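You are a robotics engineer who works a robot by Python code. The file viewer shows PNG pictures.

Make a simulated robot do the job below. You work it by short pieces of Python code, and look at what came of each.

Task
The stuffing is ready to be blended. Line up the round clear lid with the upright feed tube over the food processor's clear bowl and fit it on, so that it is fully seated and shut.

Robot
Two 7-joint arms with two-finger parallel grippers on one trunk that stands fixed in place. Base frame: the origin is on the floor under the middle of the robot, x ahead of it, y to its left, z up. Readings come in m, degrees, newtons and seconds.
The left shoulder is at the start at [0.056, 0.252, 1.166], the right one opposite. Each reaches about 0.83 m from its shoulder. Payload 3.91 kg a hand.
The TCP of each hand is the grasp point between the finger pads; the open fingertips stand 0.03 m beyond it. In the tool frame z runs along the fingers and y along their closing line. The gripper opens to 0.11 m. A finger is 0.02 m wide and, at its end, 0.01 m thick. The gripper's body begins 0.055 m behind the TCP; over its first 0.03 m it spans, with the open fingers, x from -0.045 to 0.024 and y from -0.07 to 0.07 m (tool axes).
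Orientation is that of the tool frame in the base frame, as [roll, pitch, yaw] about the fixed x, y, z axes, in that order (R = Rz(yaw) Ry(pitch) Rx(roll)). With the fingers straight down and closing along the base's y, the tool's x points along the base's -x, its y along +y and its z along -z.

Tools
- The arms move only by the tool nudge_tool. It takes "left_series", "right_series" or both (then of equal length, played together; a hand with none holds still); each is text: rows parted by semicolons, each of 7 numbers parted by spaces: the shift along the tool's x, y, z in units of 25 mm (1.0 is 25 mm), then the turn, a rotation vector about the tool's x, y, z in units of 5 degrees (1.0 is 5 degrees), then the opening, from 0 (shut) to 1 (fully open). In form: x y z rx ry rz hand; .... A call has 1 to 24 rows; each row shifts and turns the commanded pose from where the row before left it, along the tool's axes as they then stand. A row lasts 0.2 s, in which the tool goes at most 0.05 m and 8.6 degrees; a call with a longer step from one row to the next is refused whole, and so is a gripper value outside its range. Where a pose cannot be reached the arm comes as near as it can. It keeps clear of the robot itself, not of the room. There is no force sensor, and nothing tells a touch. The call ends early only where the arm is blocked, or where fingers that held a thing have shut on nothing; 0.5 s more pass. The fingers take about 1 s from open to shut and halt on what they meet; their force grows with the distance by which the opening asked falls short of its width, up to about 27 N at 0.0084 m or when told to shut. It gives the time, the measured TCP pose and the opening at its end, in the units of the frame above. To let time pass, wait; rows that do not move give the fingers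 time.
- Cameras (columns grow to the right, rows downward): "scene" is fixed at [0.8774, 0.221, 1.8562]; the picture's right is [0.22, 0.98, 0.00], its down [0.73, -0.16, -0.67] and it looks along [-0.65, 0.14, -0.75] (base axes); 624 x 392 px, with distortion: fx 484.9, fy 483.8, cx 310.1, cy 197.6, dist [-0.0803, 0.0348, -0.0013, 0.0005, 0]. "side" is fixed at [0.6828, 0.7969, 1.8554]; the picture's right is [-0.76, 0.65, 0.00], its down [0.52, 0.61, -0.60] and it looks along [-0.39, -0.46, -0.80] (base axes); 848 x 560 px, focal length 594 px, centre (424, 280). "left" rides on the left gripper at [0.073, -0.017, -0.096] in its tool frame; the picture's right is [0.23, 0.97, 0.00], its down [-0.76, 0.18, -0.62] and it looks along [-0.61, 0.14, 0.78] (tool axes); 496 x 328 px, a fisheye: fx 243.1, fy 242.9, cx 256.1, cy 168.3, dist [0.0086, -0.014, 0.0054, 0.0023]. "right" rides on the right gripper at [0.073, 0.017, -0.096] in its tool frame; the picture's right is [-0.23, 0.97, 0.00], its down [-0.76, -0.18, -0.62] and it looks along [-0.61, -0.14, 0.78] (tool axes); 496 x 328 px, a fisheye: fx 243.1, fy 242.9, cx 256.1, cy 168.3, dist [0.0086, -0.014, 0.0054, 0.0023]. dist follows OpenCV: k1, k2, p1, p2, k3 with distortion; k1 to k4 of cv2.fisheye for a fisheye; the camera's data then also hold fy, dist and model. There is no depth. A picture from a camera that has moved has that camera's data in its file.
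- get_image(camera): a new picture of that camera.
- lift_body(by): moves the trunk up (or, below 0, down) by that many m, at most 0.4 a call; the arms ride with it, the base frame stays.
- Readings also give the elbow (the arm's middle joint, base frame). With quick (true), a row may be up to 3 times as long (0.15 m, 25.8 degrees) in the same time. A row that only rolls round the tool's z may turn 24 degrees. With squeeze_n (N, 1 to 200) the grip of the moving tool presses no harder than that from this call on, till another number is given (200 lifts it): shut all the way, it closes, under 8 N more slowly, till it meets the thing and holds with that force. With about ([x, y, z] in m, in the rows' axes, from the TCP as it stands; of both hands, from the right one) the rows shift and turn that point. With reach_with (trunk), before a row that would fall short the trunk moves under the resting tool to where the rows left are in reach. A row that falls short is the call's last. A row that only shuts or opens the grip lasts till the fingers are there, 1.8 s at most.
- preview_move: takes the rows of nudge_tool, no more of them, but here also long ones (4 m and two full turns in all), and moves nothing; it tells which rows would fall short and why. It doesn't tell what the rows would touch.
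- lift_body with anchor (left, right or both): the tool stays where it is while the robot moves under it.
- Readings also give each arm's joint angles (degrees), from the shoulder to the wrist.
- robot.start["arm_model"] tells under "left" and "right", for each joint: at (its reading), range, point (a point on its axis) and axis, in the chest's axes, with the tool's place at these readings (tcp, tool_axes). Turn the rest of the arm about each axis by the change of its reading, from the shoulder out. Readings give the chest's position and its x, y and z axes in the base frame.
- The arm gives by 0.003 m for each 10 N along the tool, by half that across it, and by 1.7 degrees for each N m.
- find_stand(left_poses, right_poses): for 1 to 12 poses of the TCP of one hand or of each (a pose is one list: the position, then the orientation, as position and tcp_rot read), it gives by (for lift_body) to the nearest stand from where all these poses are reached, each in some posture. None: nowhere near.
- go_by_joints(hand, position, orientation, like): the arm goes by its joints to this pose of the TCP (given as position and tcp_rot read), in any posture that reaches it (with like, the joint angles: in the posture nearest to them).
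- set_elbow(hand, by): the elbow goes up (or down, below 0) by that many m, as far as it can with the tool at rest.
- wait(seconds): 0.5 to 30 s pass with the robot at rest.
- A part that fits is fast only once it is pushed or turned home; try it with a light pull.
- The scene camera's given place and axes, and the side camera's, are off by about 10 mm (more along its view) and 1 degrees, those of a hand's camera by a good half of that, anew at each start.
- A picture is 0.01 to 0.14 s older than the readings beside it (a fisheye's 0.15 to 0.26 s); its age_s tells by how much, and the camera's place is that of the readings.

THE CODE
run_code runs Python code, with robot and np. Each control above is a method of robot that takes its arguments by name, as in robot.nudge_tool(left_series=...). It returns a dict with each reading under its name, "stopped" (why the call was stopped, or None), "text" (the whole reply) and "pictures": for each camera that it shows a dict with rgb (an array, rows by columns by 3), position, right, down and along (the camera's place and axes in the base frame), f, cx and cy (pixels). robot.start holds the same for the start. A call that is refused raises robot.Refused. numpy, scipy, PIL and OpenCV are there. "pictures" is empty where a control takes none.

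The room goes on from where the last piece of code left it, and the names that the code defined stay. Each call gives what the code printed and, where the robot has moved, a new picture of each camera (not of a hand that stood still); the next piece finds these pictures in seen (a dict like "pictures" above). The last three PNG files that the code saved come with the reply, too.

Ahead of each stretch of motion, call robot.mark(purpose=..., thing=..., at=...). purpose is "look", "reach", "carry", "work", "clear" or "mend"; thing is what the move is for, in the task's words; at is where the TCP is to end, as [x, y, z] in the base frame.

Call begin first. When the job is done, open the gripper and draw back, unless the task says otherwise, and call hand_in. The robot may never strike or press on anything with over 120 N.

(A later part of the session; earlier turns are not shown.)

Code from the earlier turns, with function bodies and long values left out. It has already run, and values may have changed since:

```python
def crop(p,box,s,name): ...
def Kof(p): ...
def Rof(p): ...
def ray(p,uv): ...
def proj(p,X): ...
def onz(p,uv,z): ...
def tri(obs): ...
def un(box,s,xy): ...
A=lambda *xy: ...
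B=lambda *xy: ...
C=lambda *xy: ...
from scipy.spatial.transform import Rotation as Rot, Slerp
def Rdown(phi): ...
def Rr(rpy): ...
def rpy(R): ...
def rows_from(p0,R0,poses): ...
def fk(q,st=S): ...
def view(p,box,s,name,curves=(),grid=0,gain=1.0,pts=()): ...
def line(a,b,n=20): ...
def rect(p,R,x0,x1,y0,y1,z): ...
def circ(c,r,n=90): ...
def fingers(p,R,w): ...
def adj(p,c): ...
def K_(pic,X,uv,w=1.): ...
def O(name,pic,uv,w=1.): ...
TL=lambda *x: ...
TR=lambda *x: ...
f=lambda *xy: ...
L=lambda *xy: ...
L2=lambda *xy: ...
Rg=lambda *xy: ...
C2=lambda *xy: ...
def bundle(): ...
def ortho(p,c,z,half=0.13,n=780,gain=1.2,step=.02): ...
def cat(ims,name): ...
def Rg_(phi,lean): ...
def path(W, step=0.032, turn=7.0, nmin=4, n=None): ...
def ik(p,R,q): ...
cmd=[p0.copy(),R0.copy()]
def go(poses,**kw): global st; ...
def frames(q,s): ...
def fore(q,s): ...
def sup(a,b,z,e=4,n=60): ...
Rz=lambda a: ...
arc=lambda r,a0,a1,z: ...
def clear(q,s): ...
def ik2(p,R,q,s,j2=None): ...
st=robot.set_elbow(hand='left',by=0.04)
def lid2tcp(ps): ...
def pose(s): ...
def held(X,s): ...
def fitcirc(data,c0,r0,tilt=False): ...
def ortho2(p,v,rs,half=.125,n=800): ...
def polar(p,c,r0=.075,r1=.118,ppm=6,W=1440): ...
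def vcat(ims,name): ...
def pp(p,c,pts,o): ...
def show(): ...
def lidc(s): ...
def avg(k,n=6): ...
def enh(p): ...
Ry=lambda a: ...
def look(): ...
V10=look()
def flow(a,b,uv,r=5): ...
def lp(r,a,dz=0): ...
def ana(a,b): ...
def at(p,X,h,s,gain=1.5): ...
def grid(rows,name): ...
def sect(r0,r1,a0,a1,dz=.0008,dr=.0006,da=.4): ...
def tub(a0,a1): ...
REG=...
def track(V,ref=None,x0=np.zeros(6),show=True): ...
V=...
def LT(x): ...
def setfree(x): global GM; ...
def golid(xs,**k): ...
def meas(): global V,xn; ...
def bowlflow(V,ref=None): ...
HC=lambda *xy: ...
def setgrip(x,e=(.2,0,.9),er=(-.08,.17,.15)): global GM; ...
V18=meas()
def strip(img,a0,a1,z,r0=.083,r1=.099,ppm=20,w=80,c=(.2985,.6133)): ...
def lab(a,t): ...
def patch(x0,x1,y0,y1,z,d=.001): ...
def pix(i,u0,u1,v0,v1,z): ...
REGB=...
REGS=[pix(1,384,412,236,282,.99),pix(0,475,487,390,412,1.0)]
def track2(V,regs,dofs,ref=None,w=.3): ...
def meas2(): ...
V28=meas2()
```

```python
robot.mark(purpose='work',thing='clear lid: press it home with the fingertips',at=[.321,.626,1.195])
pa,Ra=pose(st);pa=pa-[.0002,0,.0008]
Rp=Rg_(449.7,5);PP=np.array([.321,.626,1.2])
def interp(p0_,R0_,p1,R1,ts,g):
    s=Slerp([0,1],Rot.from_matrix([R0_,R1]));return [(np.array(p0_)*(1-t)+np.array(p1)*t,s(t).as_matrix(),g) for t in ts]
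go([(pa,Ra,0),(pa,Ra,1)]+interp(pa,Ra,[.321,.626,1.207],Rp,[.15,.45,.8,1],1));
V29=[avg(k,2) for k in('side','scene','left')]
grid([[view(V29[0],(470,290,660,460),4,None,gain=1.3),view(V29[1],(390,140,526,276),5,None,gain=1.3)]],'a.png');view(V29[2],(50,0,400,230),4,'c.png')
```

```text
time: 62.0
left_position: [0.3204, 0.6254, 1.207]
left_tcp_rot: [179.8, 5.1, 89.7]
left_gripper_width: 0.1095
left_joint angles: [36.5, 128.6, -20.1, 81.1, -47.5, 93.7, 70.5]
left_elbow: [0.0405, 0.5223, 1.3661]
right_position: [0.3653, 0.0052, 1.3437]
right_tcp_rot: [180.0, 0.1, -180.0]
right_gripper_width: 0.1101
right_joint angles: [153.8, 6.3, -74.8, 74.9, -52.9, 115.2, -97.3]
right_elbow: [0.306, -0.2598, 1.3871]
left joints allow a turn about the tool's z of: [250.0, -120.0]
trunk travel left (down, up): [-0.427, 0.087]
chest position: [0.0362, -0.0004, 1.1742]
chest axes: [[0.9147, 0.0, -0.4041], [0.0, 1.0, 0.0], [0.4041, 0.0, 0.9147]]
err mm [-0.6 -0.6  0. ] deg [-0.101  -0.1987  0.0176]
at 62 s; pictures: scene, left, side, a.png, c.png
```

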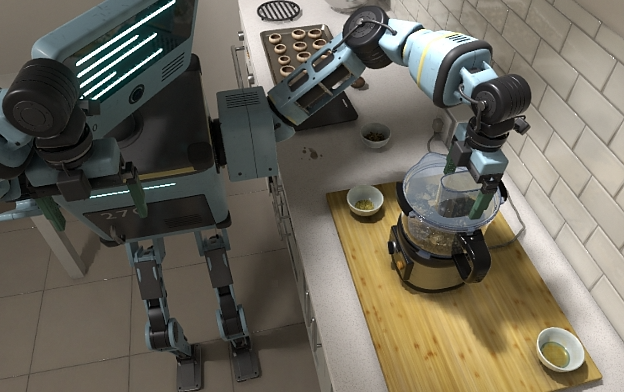

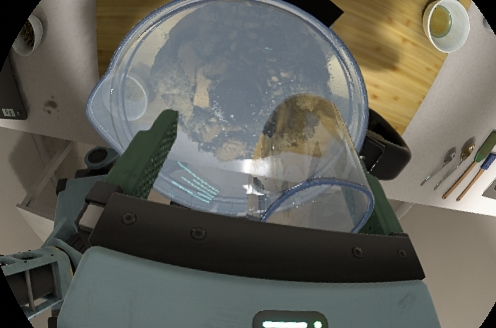

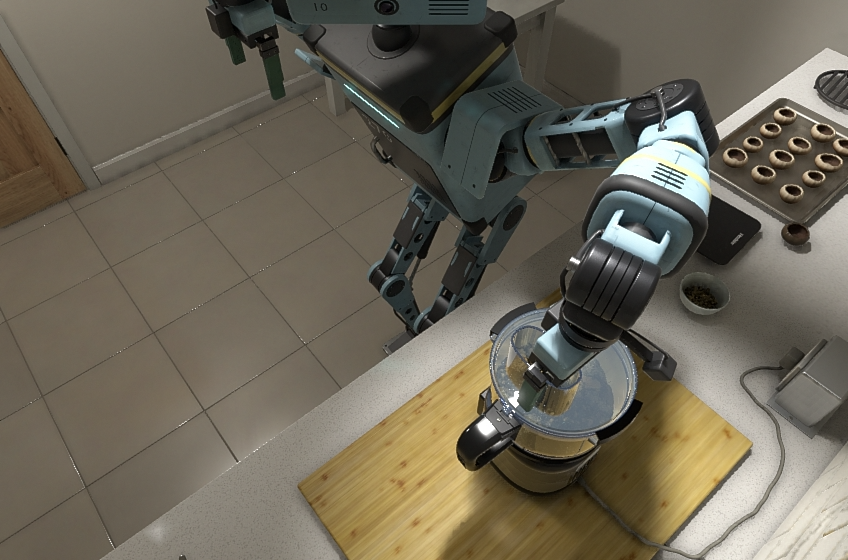

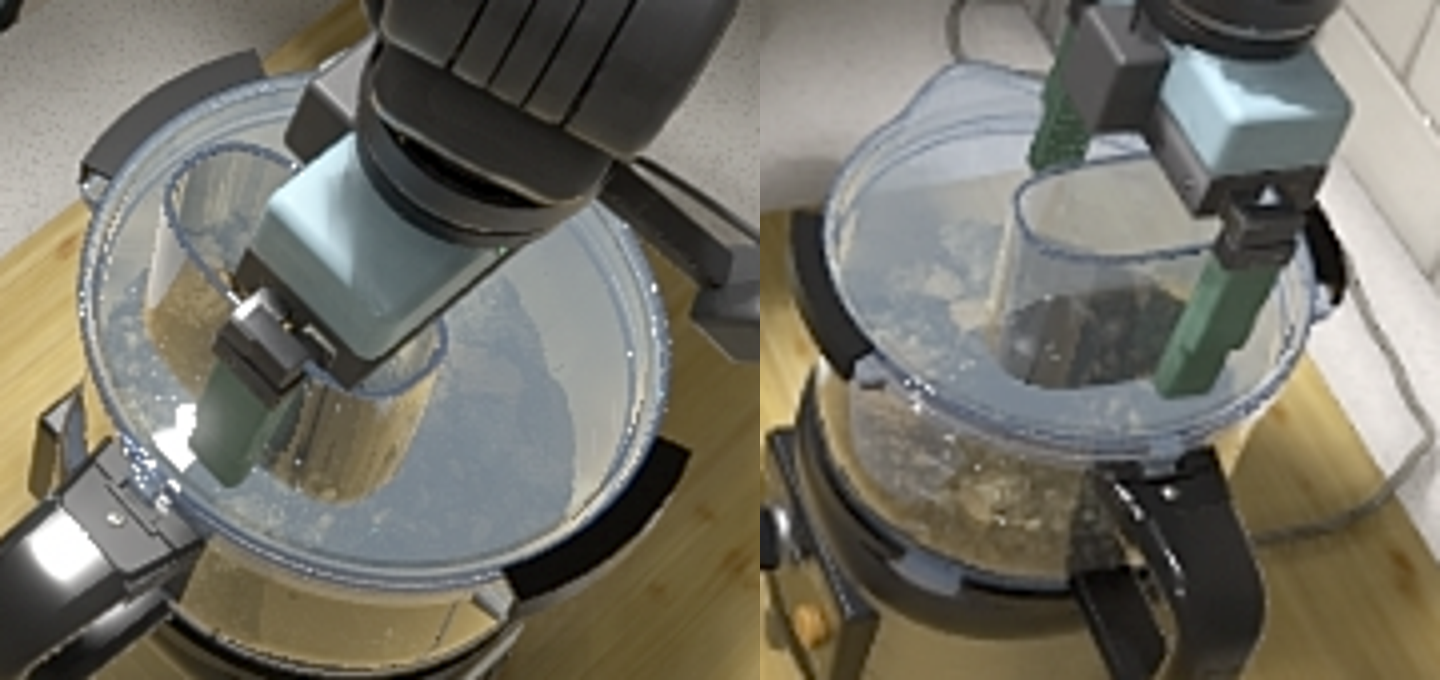

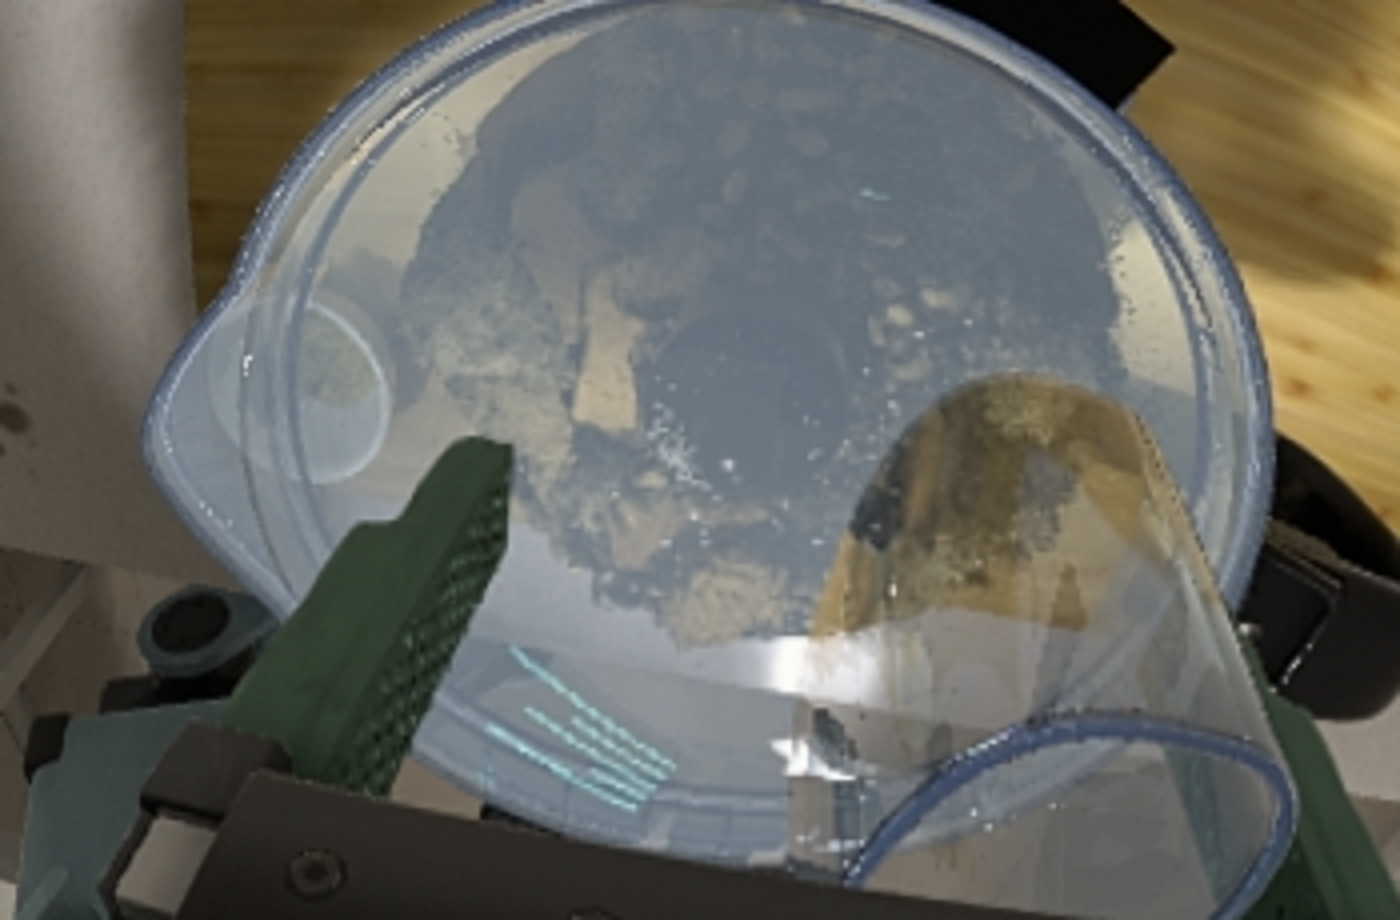

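```python
REG0=REG
REG=[(0,sect(.093,.109,64,70)),(0,sect(.093,.109,107,113)),(0,sect(.093,.098,70,107)),(0,sect(.1045,.1085,70,107)),(0,sect(.103,.110,246,288,-.003)),(0,sect(.096,.107,286,291,-.003)),(0,sect(.096,.107,242,248,-.003)),(0,sect(.093,.098,250,288,-.003)),(0,tub(215,320)-[0,.002,.002]),
     (1,sect(.093,.109,242,248,-.003)),(1,sect(.092,.098,248,288,-.003)),(1,sect(.095,.106,286,292,-.003)),(1,sect(.093,.098,203,240,-.003)),(1,tub(215,340)-[0,.002,.002]),(1,sect(.093,.104,63,75))]
def meas3():
    global V
    V=[avg(k,2) for k in('side','scene','left')];x=track(V,ref=V29);print('bowl',track2(V,REGB,[0,1,5]),'base',track2(V,REGS,[0,1]))
    h=lambda a:x[2]+np.radians(x[3]*103*np.sin(np.radians(a))-x[4]*103*np.cos(np.radians(a)))
    print('height change',{a:round(float(h(a)),1) for a in(0,67,112,180,246,290)})
    grid([[view(V[0],(470,290,660,460),4,None,gain=1.3),view(V[1],(390,140,526,276),5,None,gain=1.3)]],'a.png');return V
go([(np.array([.321,.626,z]),Rp,1) for z in(1.204,1.201,1.198,1.195,1.192)]);
V30=meas3()
```

```text
time: 63.7
left_position: [0.3215, 0.6241, 1.2027]
left_tcp_rot: [179.8, 4.4, 89.7]
left_gripper_width: 0.1094
left_joint angles: [36.7, 128.3, -20.7, 82.0, -48.3, 92.7, 70.8]
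left_elbow: [0.0387, 0.5195, 1.3661]
right_position: [0.3642, 0.0039, 1.3432]
right_tcp_rot: [179.9, 0.1, -180.0]
right_gripper_width: 0.1101
right_joint angles: [153.8, 6.4, -74.8, 74.9, -52.9, 115.2, -97.3]
right_elbow: [0.306, -0.2598, 1.3871]
left joints allow a turn about the tool's z of: [250.0, -120.0]
trunk travel left (down, up): [-0.427, 0.087]
chest position: [0.0378, -0.0021, 1.1739]
chest axes: [[0.915, 0.0006, -0.4035], [0.0, 1.0, 0.0015], [0.4035, -0.0014, 0.915]]
err mm [ 0.5 -1.9 10.7] deg [ 0.5989 -0.2025  0.0164]
mm [-0.17 -0.1  -1.03] deg [0.34 0.19 0.02] cost 0.19
bowl [ 0.24  0.71 -0.79] base [-0.2  -0.12]
height change {0: -1.4, 67: -0.6, 112: -0.3, 180: -0.7, 246: -1.5, 290: -1.7}
at 64 s; pictures: scene, left, side, a.png
```

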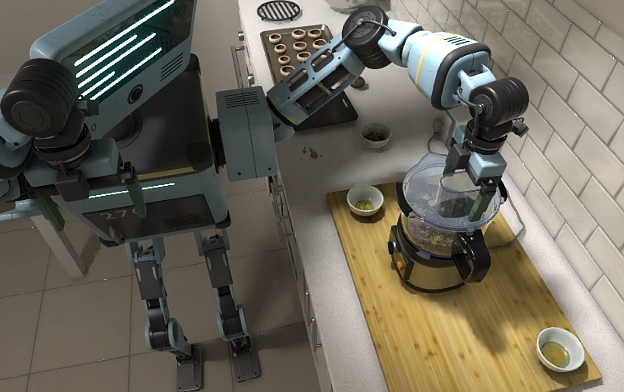

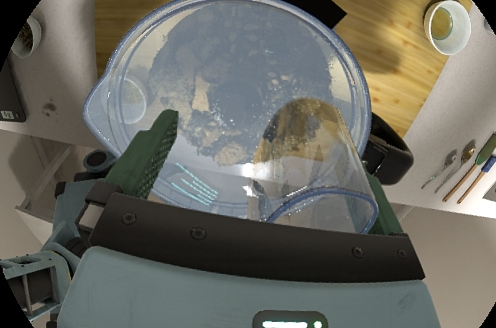

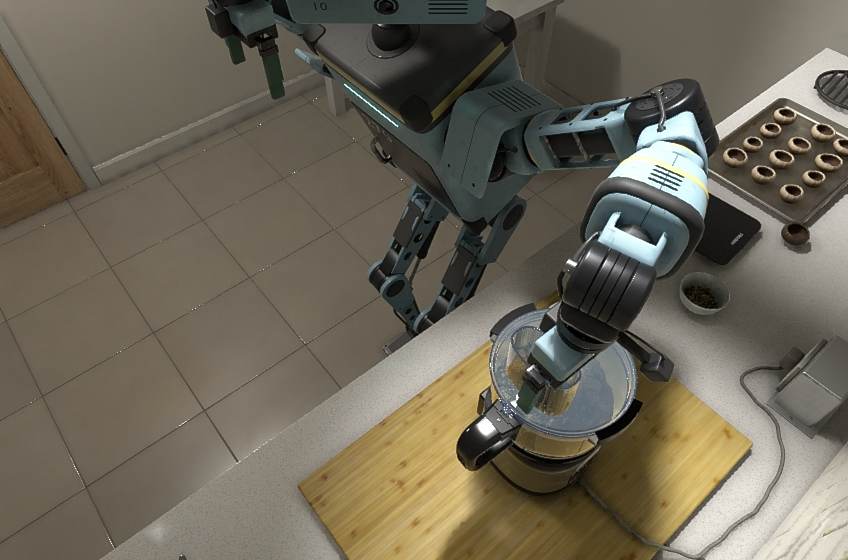

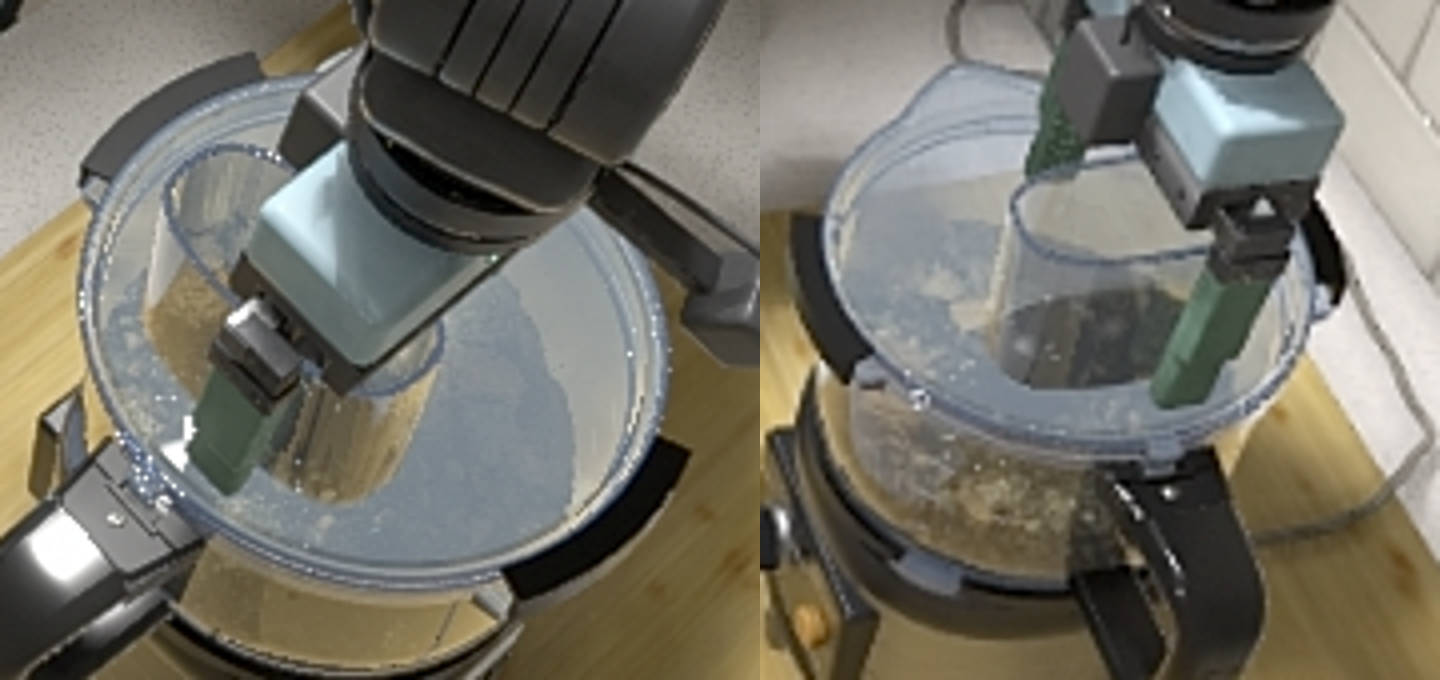

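```python
track(V28,ref=V29)
go([(np.array([.321,.6255,z]),Rp,1) for z in(1.189,1.186,1.183)]);
V31=meas3()
```

```text
mm [ 0.21  0.02 -0.08] deg [ 0.09 -0.02  0.18] cost 2.28
time: 69.1
left_position: [0.3214, 0.6236, 1.2023]
left_tcp_rot: [179.8, 3.8, 89.7]
left_gripper_width: 0.1094
left_joint angles: [36.8, 128.6, -20.9, 82.6, -48.8, 92.1, 71.1]
left_elbow: [0.041, 0.5175, 1.3648]
right_position: [0.3637, 0.0019, 1.3439]
right_tcp_rot: [179.9, 0.1, -180.0]
right_gripper_width: 0.1101
right_joint angles: [153.8, 6.3, -74.8, 74.9, -52.9, 115.2, -97.3]
right_elbow: [0.306, -0.2598, 1.3871]
left joints allow a turn about the tool's z of: [250.0, -120.0]
trunk travel left (down, up): [-0.427, 0.087]
chest position: [0.0373, -0.0016, 1.1744]
chest axes: [[0.9151, 0.0008, -0.4031], [0.0, 1.0, 0.002], [0.4032, -0.0018, 0.9151]]
err mm [ 0.4 -1.9 19.3] deg [ 1.1989 -0.2057  0.0153]
mm [-0.09 -0.19 -0.87] deg [ 0.6   0.24 -0.04] cost 0.25
bowl [ 0.14  0.71 -0.81] base [-0.22 -0.14]
height change {0: -1.3, 67: -0.0, 112: 0.3, 180: -0.4, 246: -1.7, 290: -2.0}
at 70 s; pictures: scene, side, a.png
```

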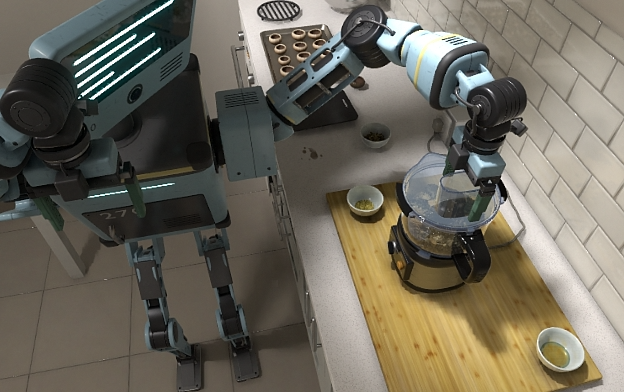

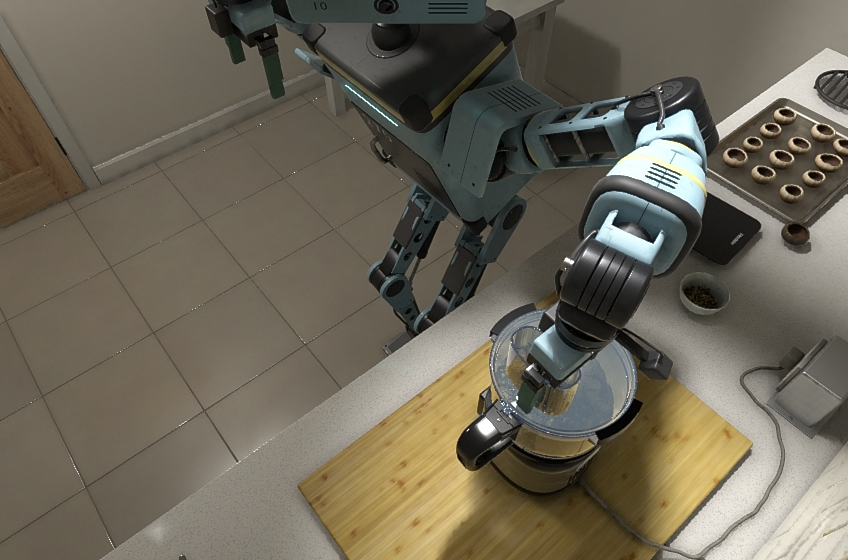

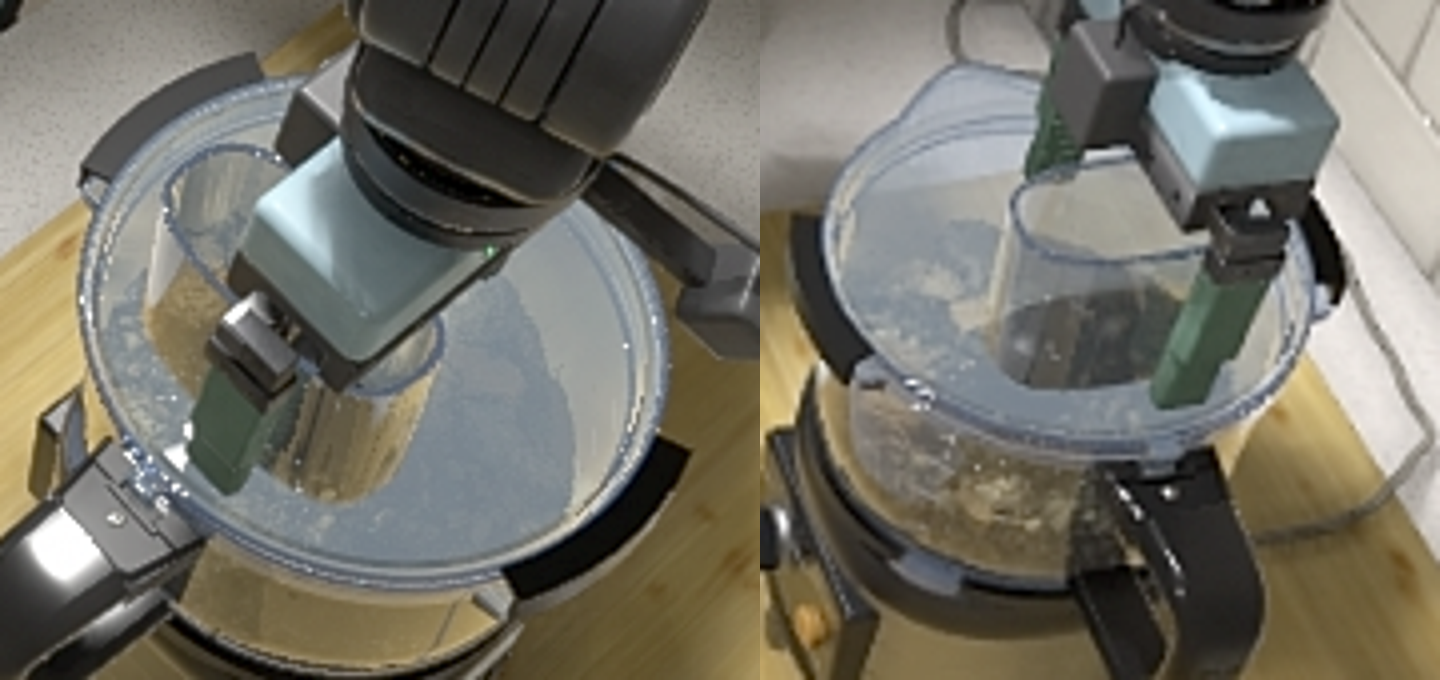

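```python
go([(np.array([.321,y,z]),Rp,1) for y,z in[(.6255,1.188),(.626,1.193),(.6265,1.1965),(.627,1.198),(.628,1.198)]]);
V32=meas3()
```

```text
time: 74.9
left_position: [0.3212, 0.6255, 1.2029]
left_tcp_rot: [-180.0, 5.1, 89.8]
left_gripper_width: 0.1095
left_joint angles: [36.5, 128.2, -20.7, 81.5, -47.7, 93.1, 70.5]
left_elbow: [0.0396, 0.5185, 1.3682]
right_position: [0.3641, 0.004, 1.3447]
right_tcp_rot: [179.9, 0.1, -180.0]
right_gripper_width: 0.1101
right_joint angles: [153.9, 6.3, -74.8, 74.8, -52.9, 115.3, -97.3]
right_elbow: [0.306, -0.2598, 1.3871]
left joints allow a turn about the tool's z of: [250.0, -120.0]
trunk travel left (down, up): [-0.427, 0.087]
chest position: [0.0372, -0.0012, 1.1741]
chest axes: [[0.9147, 0.0004, -0.4042], [0.0, 1.0, 0.001], [0.4042, -0.0009, 0.9147]]
err mm [ 0.2 -2.5  4.9] deg [-0.1     0.0004  0.1   ]
mm [-0.47 -0.26 -1.49] deg [0.18 0.25 0.19] cost 0.35
bowl [-0.03  0.43 -0.79] base [-0.27 -0.15]
height change {0: -1.9, 67: -1.4, 112: -1.0, 180: -1.0, 246: -1.6, 290: -1.9}
at 76 s; pictures: scene, side, a.png
```

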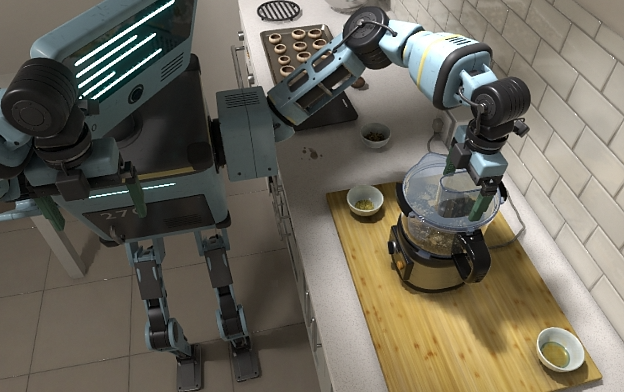

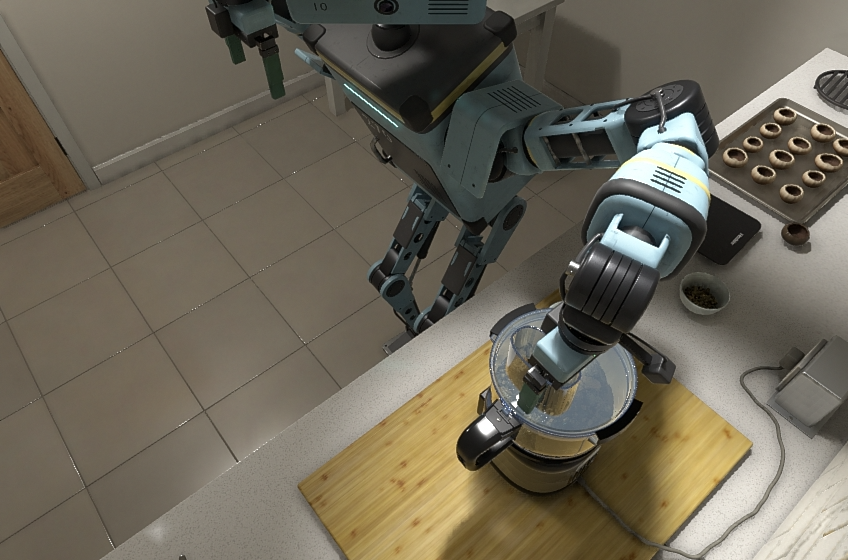

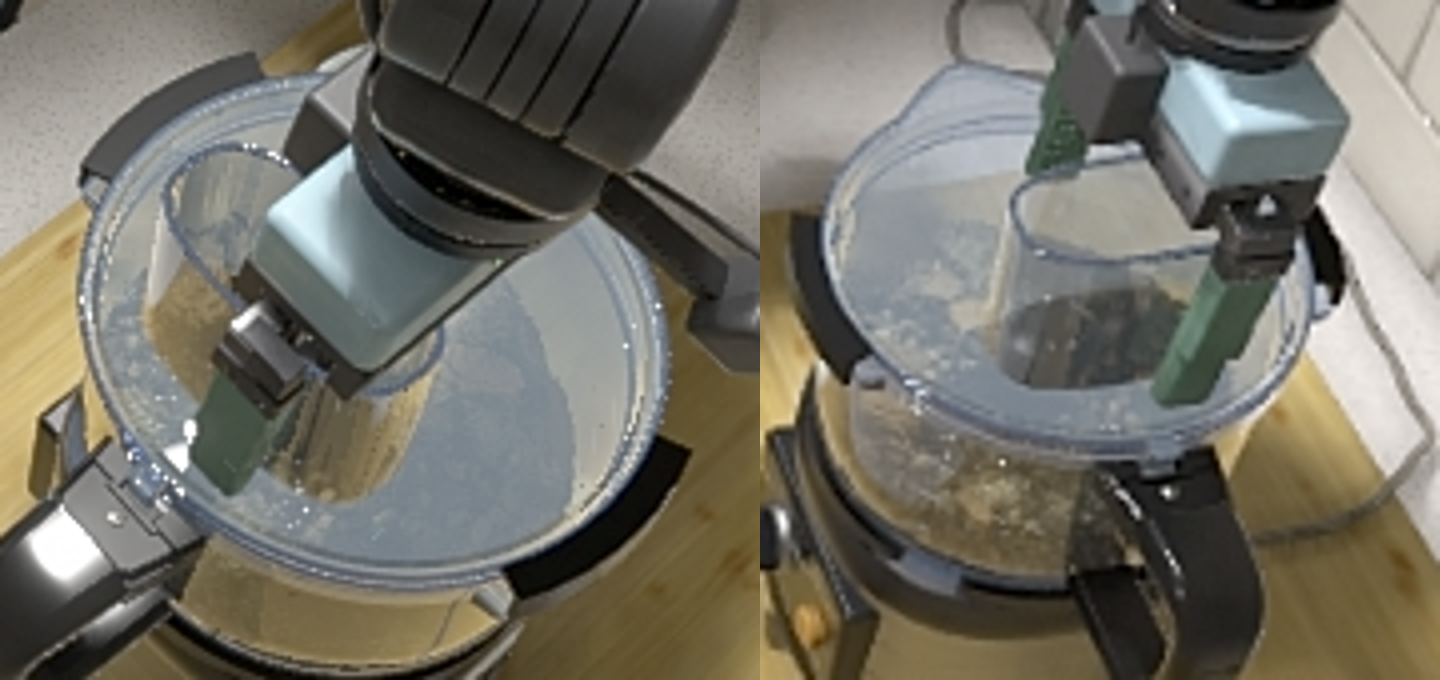

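```python
view(ana(V31[0],V32[0]),(470,290,660,460),7,'a.png',gain=1.5)
LST=(V10,V18,V28,V30,V31,V32)
grid([[at(X[0],[.338,.517,1.162],10,12,2) for X in LST],[at(X[1],[.338,.517,1.162],10,12,2) for X in LST],[at(X[1],[.341,.708,1.162],10,12,2) for X in LST],[at(X[0],[.341,.708,1.162],10,12,2) for X in LST]],'b.png')
view(V32[2],(50,0,430,230),3.8,'c.png')
```

```text
at 76 s; pictures: a.png, b.png, c.png
```

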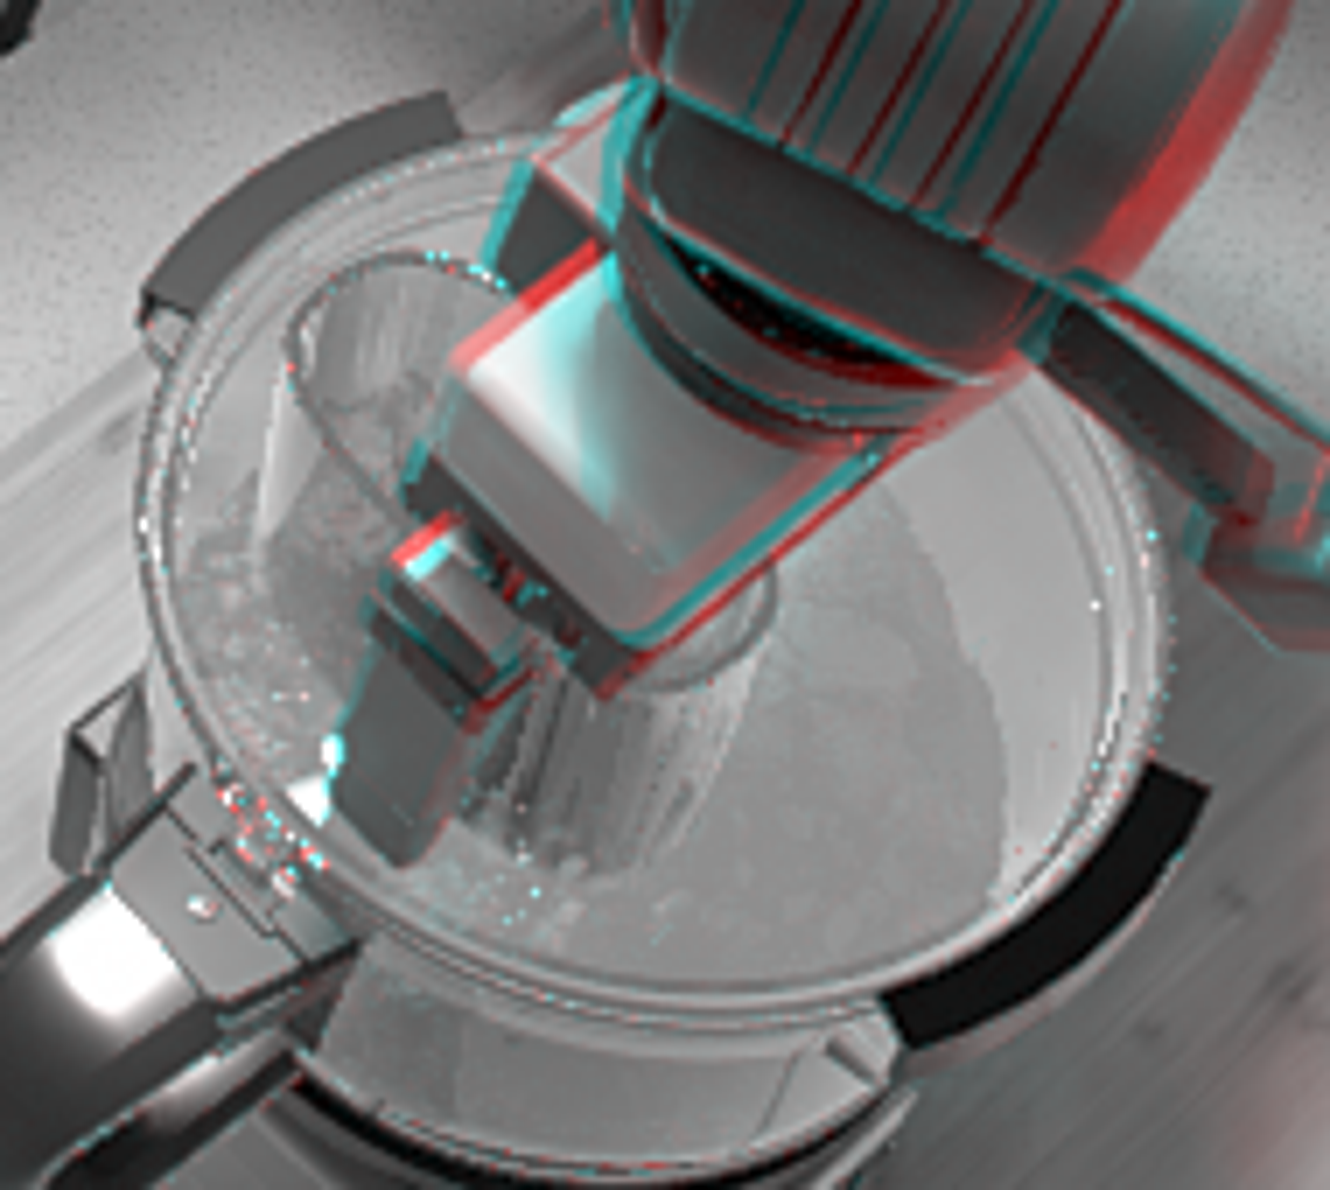

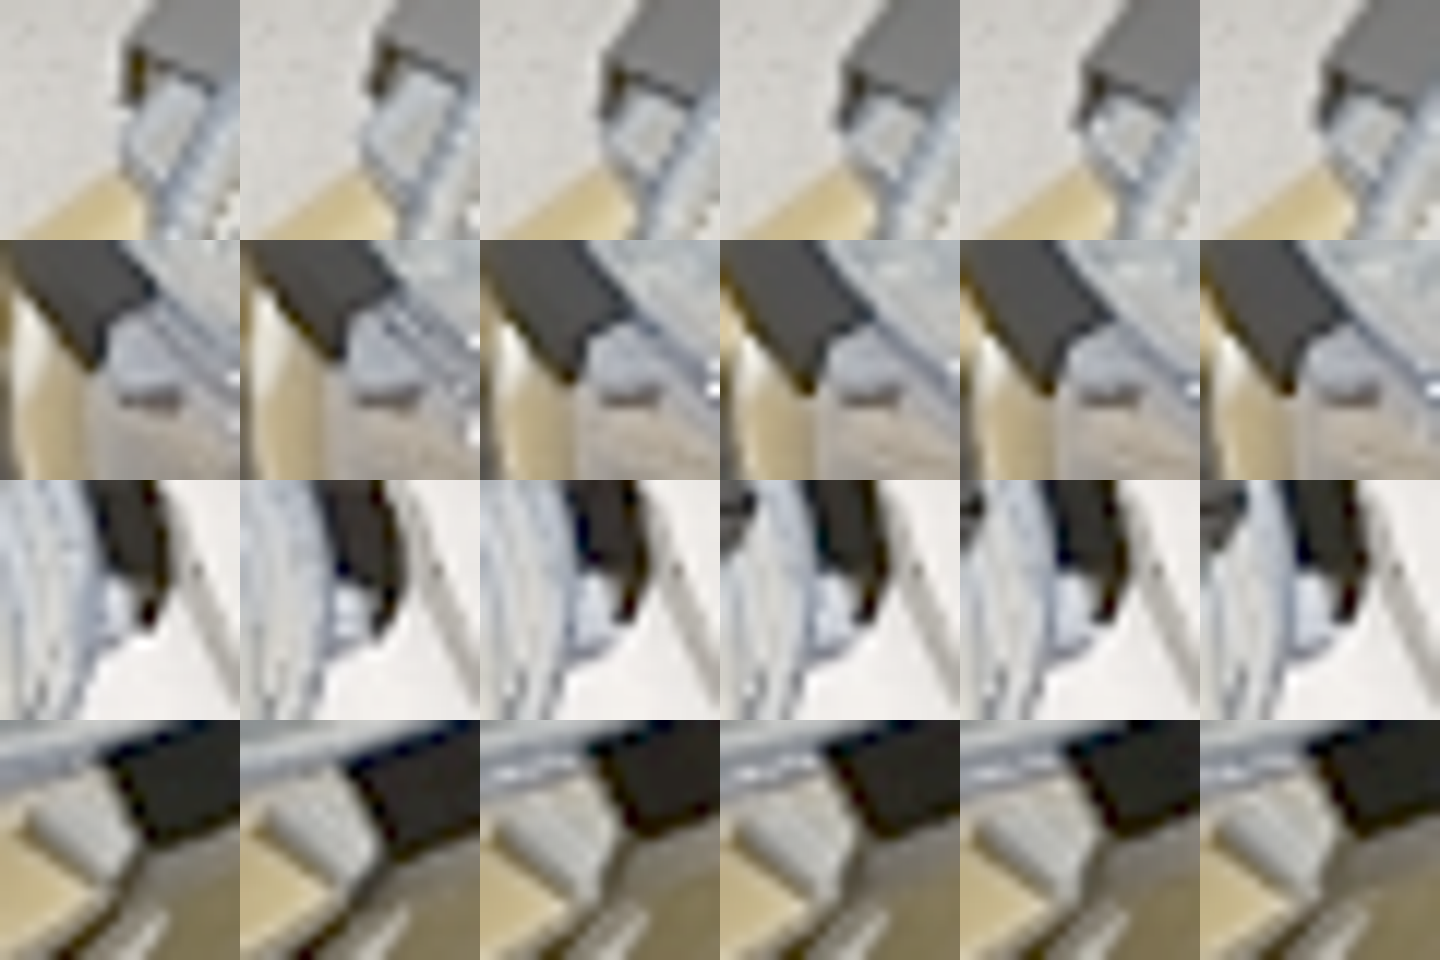

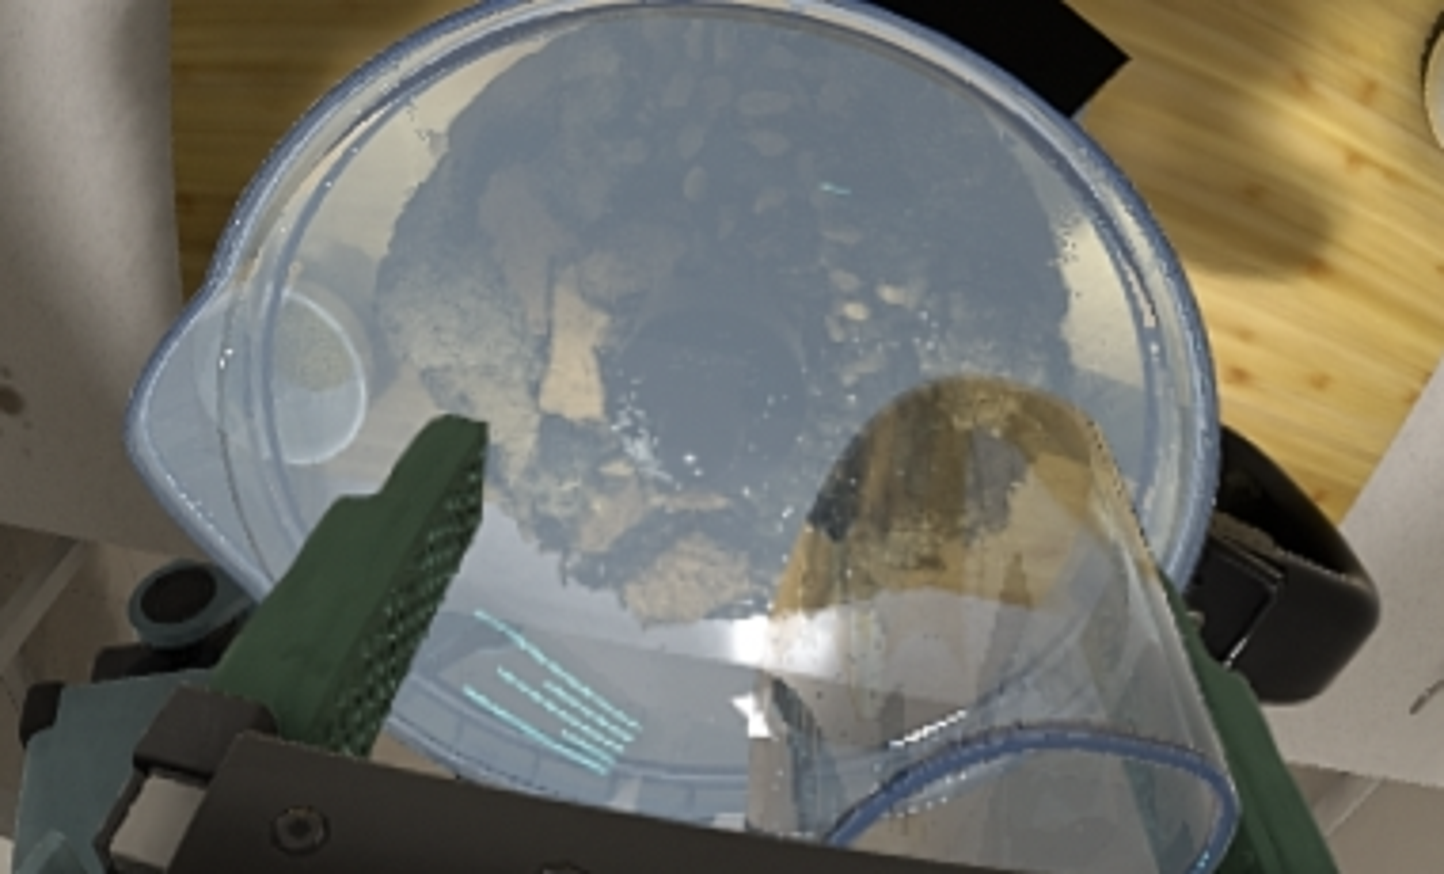

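```python
go([(np.array([.321,y,z]),Rp,1) for y,z in[(.6287,1.1978),(.6294,1.1975),(.6301,1.1972)]]);
V33=meas3();track(V33,ref=V32)
view(ana(V32[0],V33[0]),(450,290,660,505),5.5,'b.png',gain=1.5)
```

```text
time: 80.1
left_position: [0.3207, 0.6263, 1.2026]
left_tcp_rot: [179.9, 5.2, 89.8]
left_gripper_width: 0.1094
left_joint angles: [36.6, 128.2, -20.8, 81.3, -47.7, 93.2, 70.3]
left_elbow: [0.0421, 0.5183, 1.3645]
right_position: [0.3654, 0.0032, 1.3435]
right_tcp_rot: [179.9, 0.1, -180.0]
right_gripper_width: 0.1101
right_joint angles: [153.8, 6.3, -74.8, 74.9, -52.9, 115.2, -97.3]
right_elbow: [0.306, -0.2598, 1.3871]
left joints allow a turn about the tool's z of: [250.0, -120.0]
trunk travel left (down, up): [-0.427, 0.087]
chest position: [0.0374, -0.0014, 1.1742]
chest axes: [[0.9147, 0.0005, -0.4042], [0.0, 1.0, 0.0012], [0.4042, -0.0011, 0.9147]]
err mm [-0.3 -3.8  5.4] deg [-0.2004 -0.0987  0.1089]
mm [-0.43 -0.07 -1.44] deg [0.19 0.16 0.16] cost 0.35
bowl [-0.04  0.63 -0.78] base [-0.23 -0.14]
height change {0: -1.7, 67: -1.2, 112: -1.0, 180: -1.2, 246: -1.6, 290: -1.9}
mm [-0.01  0.17 -0.08] deg [-0.06 -0.05  0.01] cost 0.09
at 81 s; pictures: scene, side, a.png, b.png
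```

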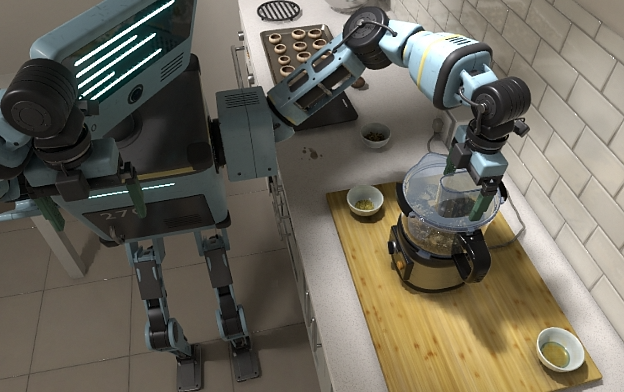

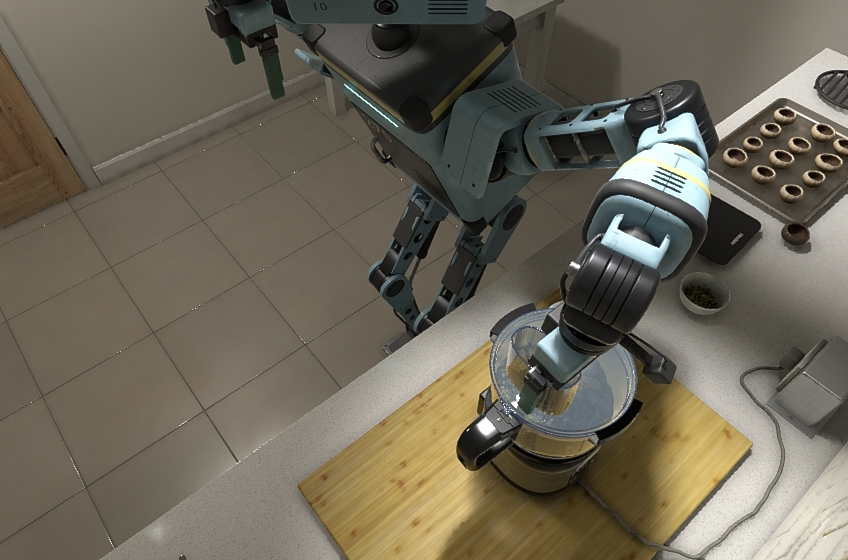

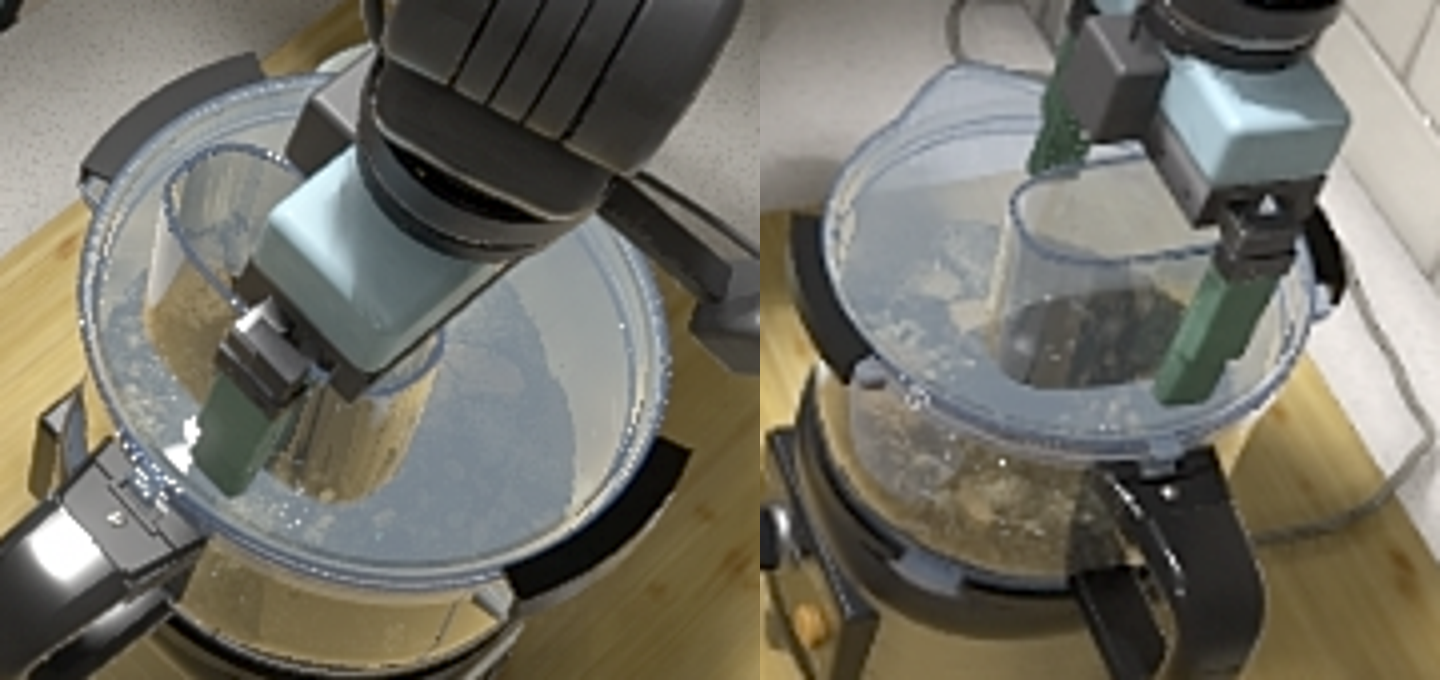

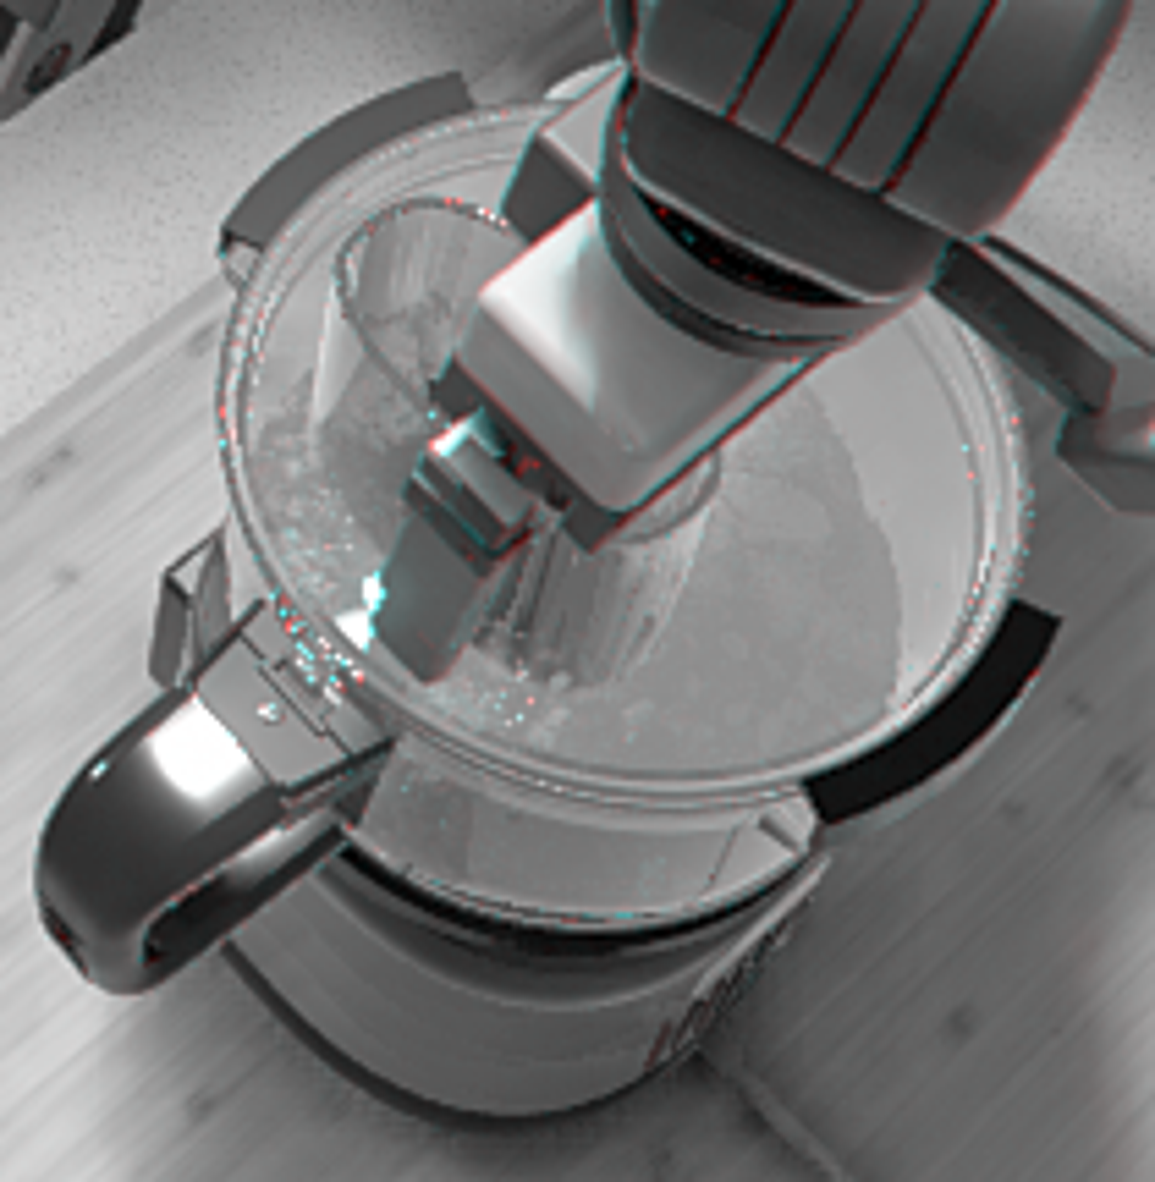

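```python
import inspect
print(cmd)
print(st['text'])
from PIL import Image
for c in ['side','scene','left']:
    r=robot.get_image(camera=c)
    im=Image.fromarray(r['pictures'][c]['rgb'])
    im=im.resize((im.width*2,im.height*2),Image.LANCZOS); im.save(f'now_{c}.png')
```

```text
[array([0.321 , 0.6301, 1.1972]), array([[ 0.0052,  1.    , -0.0005],
       [ 0.9962, -0.0052, -0.0872],
       [-0.0872,  0.    , -0.9962]])]
time: 80.1
left_position: [0.3207, 0.6263, 1.2026]
left_tcp_rot: [179.9, 5.2, 89.8]
left_gripper_width: 0.1094
left_joint angles: [36.6, 128.2, -20.8, 81.3, -47.7, 93.2, 70.3]
left_elbow: [0.0421, 0.5183, 1.3645]
right_position: [0.3654, 0.0032, 1.3435]
right_tcp_rot: [179.9, 0.1, -180.0]
right_gripper_width: 0.1101
right_joint angles: [153.8, 6.3, -74.8, 74.9, -52.9, 115.2, -97.3]
right_elbow: [0.306, -0.2598, 1.3871]
left joints allow a turn about the tool's z of: [250.0, -120.0]
trunk travel left (down, up): [-0.427, 0.087]
chest position: [0.0374, -0.0014, 1.1742]
chest axes: [[0.9147, 0.0005, -0.4042], [0.0, 1.0, 0.0012], [0.4042, -0.0011, 0.9147]]
at 86 s; pictures: now_side.png, now_scene.png, now_left.png
```

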